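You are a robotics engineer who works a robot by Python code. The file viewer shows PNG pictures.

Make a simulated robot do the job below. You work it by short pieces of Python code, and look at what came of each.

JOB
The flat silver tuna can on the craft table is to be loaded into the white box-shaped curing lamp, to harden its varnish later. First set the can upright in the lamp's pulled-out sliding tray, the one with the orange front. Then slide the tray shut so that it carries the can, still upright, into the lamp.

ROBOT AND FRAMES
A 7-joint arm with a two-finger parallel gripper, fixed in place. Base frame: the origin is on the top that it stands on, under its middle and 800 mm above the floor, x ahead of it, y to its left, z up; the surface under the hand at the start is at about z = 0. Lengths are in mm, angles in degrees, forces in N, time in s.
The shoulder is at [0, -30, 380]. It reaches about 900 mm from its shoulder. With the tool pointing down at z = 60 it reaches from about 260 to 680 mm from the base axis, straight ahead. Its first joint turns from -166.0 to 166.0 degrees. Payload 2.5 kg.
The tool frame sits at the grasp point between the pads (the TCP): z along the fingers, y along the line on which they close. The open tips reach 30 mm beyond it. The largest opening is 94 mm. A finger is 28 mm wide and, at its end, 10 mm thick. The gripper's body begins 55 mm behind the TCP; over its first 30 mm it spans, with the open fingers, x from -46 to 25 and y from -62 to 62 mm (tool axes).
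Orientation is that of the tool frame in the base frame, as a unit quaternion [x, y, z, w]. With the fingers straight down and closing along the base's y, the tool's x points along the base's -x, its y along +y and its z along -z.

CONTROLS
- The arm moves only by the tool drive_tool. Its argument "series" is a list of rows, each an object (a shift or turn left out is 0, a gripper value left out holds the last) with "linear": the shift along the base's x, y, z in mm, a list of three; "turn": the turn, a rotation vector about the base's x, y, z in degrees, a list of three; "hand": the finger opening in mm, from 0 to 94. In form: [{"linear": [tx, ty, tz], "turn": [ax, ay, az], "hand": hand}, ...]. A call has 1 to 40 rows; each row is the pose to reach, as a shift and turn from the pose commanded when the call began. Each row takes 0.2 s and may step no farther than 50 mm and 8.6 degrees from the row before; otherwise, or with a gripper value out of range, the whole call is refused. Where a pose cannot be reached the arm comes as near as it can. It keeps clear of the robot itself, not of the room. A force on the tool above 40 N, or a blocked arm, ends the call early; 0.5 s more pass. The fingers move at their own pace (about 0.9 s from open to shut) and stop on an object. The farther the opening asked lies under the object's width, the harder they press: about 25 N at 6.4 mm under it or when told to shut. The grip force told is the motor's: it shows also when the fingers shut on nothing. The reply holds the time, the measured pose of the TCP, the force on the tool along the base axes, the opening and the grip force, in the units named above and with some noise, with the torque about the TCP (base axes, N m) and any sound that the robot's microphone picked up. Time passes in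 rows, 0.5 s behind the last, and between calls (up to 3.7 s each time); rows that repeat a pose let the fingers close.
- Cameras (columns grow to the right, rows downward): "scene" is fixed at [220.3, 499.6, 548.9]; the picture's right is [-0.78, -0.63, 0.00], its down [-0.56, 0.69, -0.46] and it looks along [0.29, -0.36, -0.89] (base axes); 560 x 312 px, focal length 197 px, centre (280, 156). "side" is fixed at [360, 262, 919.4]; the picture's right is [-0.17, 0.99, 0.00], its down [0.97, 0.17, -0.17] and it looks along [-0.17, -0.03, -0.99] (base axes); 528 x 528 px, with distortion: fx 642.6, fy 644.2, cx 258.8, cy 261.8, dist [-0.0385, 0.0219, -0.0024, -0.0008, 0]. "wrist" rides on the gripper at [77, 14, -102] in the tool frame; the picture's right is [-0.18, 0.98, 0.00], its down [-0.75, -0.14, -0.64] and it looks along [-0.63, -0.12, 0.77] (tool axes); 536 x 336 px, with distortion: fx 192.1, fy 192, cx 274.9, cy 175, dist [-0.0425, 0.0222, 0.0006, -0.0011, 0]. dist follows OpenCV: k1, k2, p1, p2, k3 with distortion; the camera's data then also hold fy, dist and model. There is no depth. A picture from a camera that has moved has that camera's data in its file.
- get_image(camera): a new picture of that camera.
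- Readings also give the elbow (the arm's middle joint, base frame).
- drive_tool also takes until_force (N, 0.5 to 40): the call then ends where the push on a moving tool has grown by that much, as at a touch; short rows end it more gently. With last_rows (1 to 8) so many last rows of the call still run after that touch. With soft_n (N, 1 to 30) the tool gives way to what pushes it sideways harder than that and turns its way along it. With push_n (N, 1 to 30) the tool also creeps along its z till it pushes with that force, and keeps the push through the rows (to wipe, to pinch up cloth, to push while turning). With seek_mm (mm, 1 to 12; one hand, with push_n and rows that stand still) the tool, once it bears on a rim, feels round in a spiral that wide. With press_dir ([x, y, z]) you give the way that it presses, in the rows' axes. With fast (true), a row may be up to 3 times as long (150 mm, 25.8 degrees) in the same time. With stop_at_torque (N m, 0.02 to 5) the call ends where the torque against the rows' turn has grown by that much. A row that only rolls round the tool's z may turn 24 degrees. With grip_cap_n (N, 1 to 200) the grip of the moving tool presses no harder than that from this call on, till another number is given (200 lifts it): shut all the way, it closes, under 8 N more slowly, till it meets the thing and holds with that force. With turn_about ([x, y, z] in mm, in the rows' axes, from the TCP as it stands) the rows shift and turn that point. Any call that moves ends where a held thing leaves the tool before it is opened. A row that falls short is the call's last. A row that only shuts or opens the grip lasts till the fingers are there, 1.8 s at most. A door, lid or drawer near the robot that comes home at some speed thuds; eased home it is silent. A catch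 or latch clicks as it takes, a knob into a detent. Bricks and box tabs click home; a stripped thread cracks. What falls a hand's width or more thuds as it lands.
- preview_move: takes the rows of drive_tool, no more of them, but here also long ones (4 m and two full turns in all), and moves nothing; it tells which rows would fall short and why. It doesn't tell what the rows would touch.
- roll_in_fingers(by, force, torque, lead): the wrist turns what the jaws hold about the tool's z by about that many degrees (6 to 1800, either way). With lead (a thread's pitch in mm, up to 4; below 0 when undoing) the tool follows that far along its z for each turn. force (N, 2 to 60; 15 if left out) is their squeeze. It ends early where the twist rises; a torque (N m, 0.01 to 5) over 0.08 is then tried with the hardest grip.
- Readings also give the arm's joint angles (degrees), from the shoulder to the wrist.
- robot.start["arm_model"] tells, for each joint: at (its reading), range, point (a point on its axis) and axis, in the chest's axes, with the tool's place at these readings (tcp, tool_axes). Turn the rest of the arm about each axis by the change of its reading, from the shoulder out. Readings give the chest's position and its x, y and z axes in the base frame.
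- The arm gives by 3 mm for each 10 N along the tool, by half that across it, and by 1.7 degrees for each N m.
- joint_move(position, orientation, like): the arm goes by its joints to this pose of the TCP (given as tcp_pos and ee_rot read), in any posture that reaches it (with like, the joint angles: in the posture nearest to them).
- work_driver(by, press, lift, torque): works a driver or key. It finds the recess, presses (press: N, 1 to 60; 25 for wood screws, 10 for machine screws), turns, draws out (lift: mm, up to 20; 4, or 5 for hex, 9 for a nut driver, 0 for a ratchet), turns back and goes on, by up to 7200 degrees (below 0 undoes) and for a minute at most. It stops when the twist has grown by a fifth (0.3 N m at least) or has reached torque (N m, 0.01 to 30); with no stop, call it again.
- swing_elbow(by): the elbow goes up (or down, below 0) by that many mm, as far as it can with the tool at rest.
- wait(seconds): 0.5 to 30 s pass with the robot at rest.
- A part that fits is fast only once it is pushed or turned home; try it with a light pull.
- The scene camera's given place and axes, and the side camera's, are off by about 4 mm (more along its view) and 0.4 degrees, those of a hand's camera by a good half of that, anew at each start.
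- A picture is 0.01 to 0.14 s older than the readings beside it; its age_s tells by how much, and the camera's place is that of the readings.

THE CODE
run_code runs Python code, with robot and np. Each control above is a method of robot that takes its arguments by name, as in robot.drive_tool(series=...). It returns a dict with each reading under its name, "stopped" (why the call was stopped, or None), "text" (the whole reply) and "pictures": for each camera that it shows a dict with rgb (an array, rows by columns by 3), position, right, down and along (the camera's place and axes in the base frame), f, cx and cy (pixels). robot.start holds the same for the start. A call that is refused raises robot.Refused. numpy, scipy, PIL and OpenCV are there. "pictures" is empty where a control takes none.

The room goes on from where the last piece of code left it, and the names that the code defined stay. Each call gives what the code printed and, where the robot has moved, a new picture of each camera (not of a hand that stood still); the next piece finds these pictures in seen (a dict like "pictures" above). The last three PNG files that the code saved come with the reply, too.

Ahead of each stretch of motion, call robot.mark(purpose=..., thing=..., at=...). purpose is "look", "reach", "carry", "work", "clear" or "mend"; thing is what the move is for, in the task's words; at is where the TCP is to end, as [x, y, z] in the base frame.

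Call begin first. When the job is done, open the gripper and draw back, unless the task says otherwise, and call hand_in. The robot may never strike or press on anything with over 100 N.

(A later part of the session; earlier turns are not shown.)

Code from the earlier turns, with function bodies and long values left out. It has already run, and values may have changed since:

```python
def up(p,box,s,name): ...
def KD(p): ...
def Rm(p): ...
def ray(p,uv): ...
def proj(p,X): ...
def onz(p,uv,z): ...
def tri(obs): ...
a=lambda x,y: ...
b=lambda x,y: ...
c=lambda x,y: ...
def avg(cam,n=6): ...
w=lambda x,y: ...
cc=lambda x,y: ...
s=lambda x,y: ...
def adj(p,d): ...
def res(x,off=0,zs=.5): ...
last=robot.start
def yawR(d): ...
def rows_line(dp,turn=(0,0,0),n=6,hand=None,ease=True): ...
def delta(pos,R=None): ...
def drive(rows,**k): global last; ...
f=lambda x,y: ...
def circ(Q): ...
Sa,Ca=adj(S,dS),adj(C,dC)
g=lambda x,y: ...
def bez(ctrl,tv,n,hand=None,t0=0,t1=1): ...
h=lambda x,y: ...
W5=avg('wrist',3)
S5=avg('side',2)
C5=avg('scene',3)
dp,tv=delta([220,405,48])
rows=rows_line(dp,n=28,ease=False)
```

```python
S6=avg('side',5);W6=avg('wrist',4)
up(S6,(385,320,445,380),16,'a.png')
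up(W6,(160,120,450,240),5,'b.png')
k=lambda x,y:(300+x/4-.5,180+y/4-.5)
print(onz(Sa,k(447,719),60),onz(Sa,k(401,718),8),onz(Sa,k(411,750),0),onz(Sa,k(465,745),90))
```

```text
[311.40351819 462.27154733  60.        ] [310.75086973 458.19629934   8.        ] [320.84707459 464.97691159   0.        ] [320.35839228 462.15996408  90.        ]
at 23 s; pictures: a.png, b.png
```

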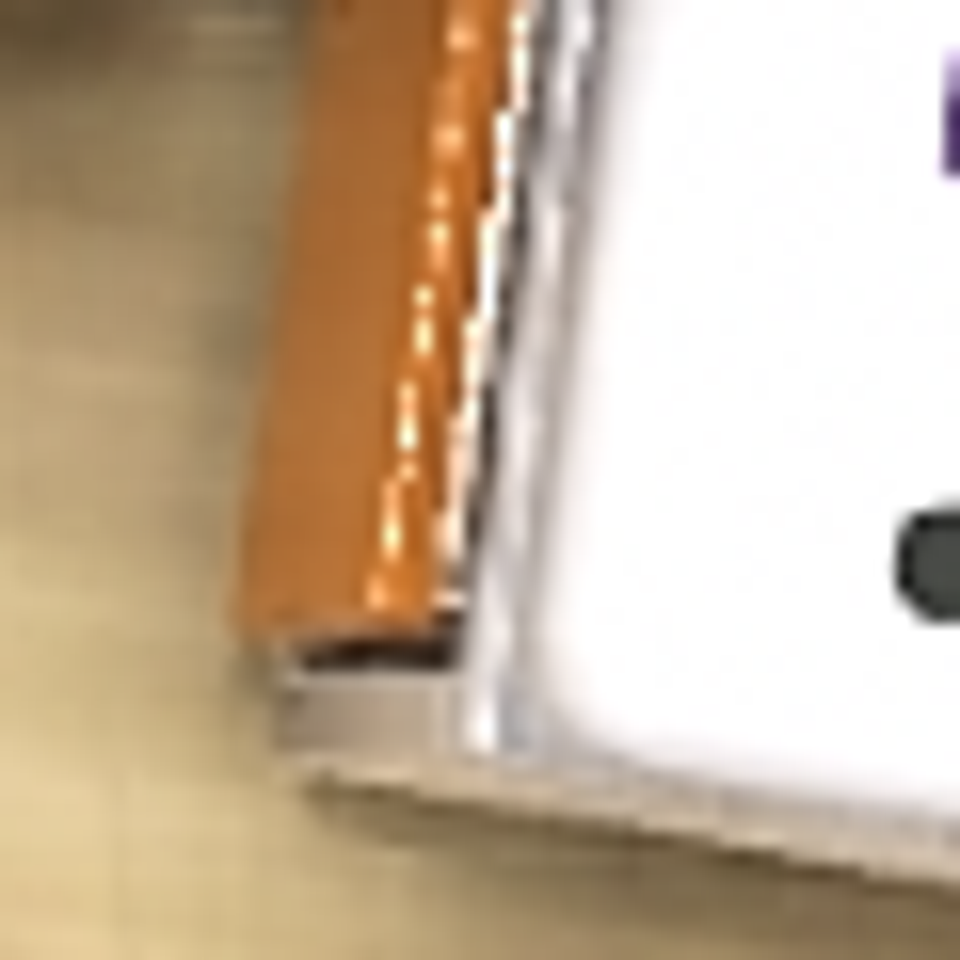

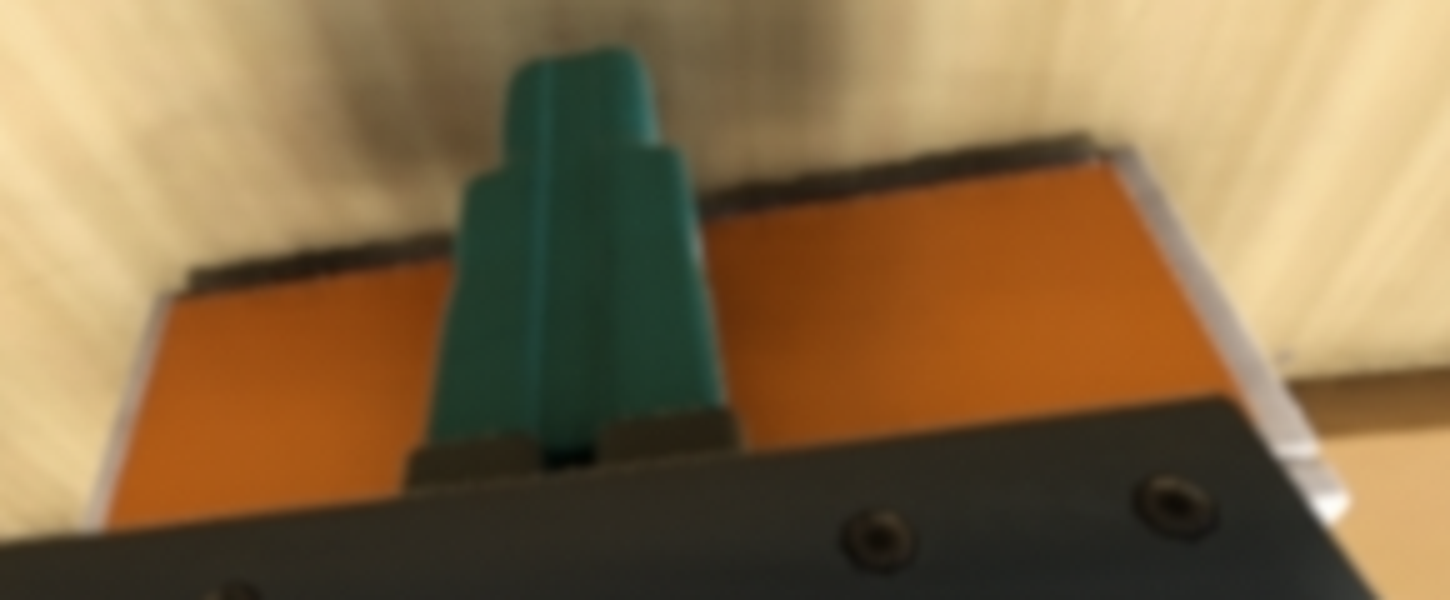

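```python
p0=np.array(last['tcp_pos'])
end=[220,320,160]
rows=bez([p0,[p0[0],365,55],[220,335,100],end],[0,0,0],7,hand=lambda p:94 if p[1]<395 else 0)
robot.mark(purpose='clear',thing='sliding tray',at=end)
drive(rows)
up(avg('side',3),(340,190,528,400),5,'a.png')
up(avg('wrist',3),(130,60,430,240),4,'b.png')
```

```text
time_s: 25.0
tcp_pos: [220.4, 318.8, 161.1]
ee_rot: [-0.704, 0.705, 0.061, 0.065]
wrist_force: [0.0, -0.2, -0.8]
ft_torque: [-0.02, 0.01, 0.01]
width: 94.0
grasp_force: 0.2
joint angles: [-39.2, 36.7, 18.7, 125.8, -26.9, 11.7, -10.3]
elbow: [184.3, 135.7, 650.1]
joints allow a turn about the tool's z of: [270.0, -200.0]
chest position: [-0.5, -0.6, 380.7]
chest axes: [[1.0, 0.0, 0.0], [0.0, 1.0, 0.0], [0.0, 0.0, 1.0]]
at 25 s; pictures: scene, wrist, side, a.png, b.png
```

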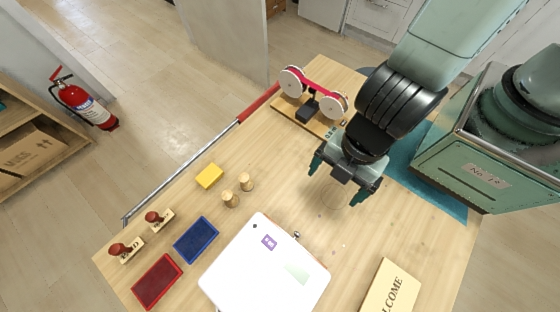

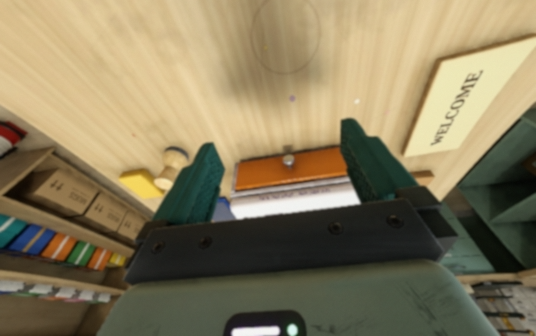

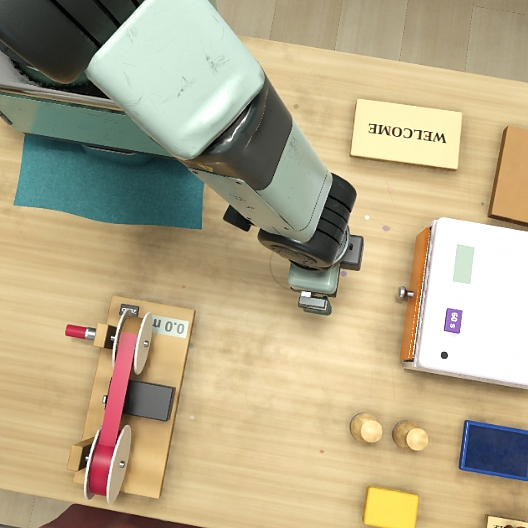

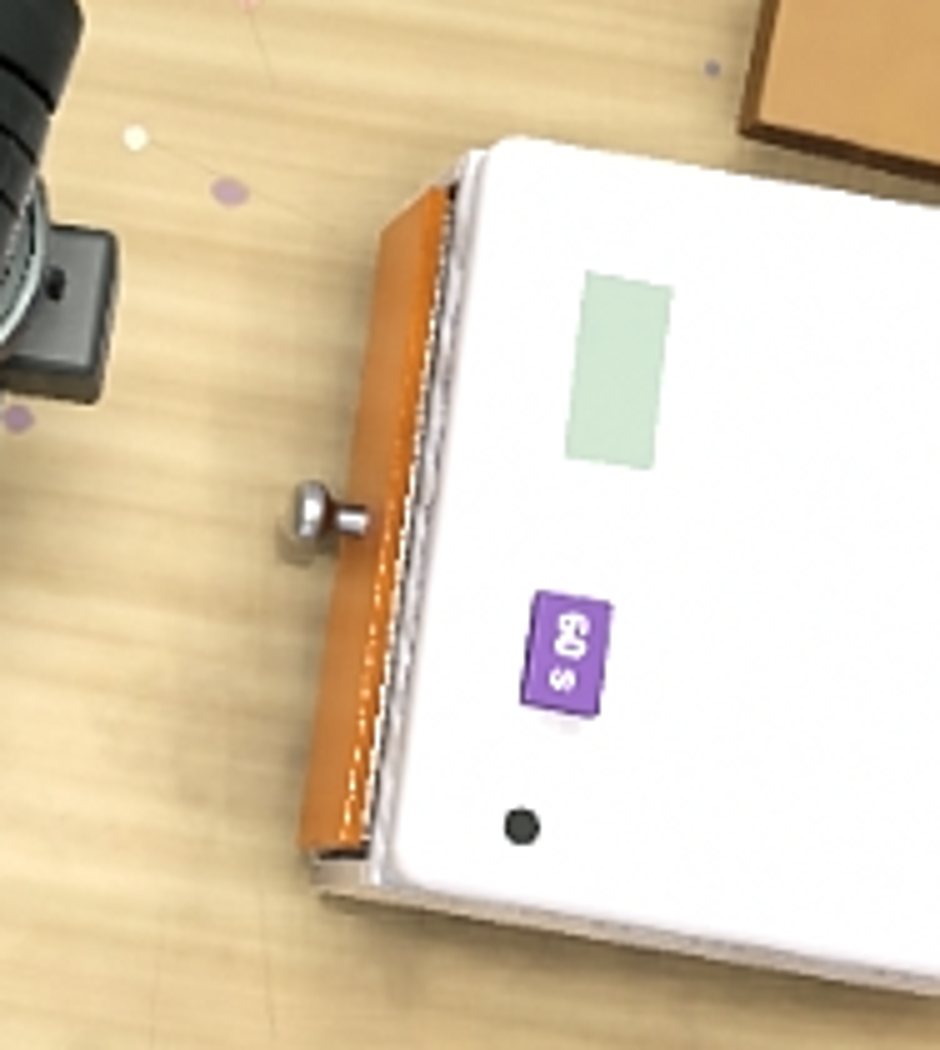

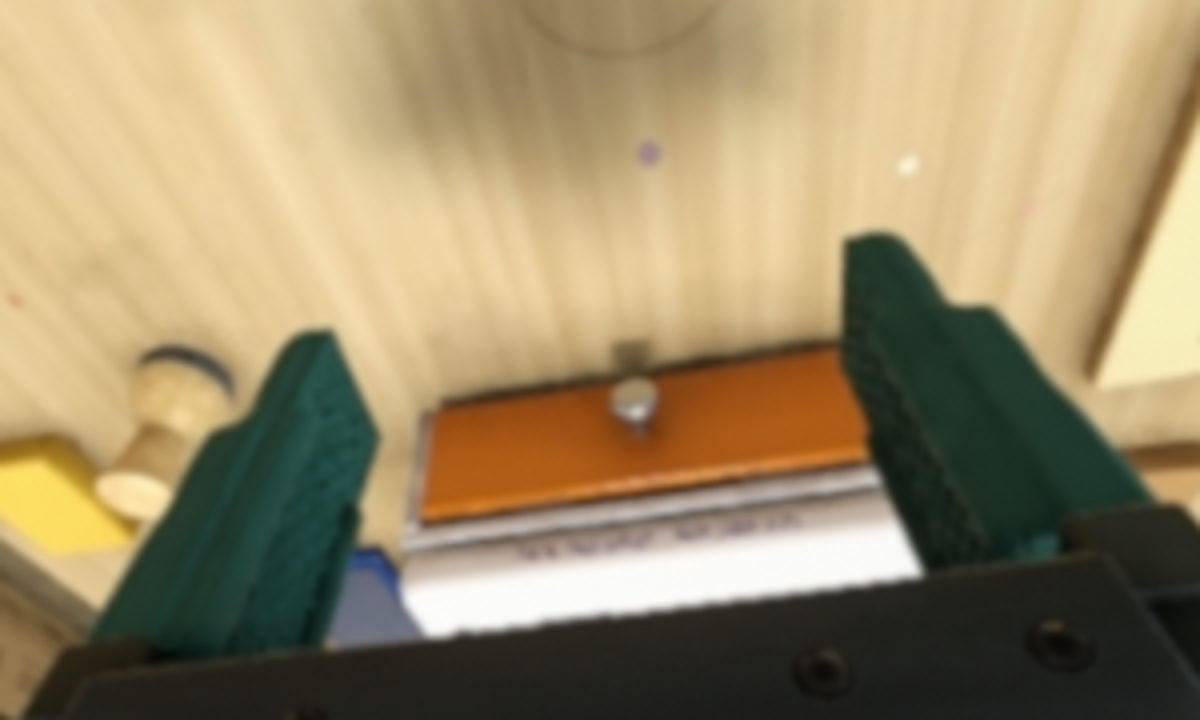

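Request:
hand_in()

```text
Handed in.
```

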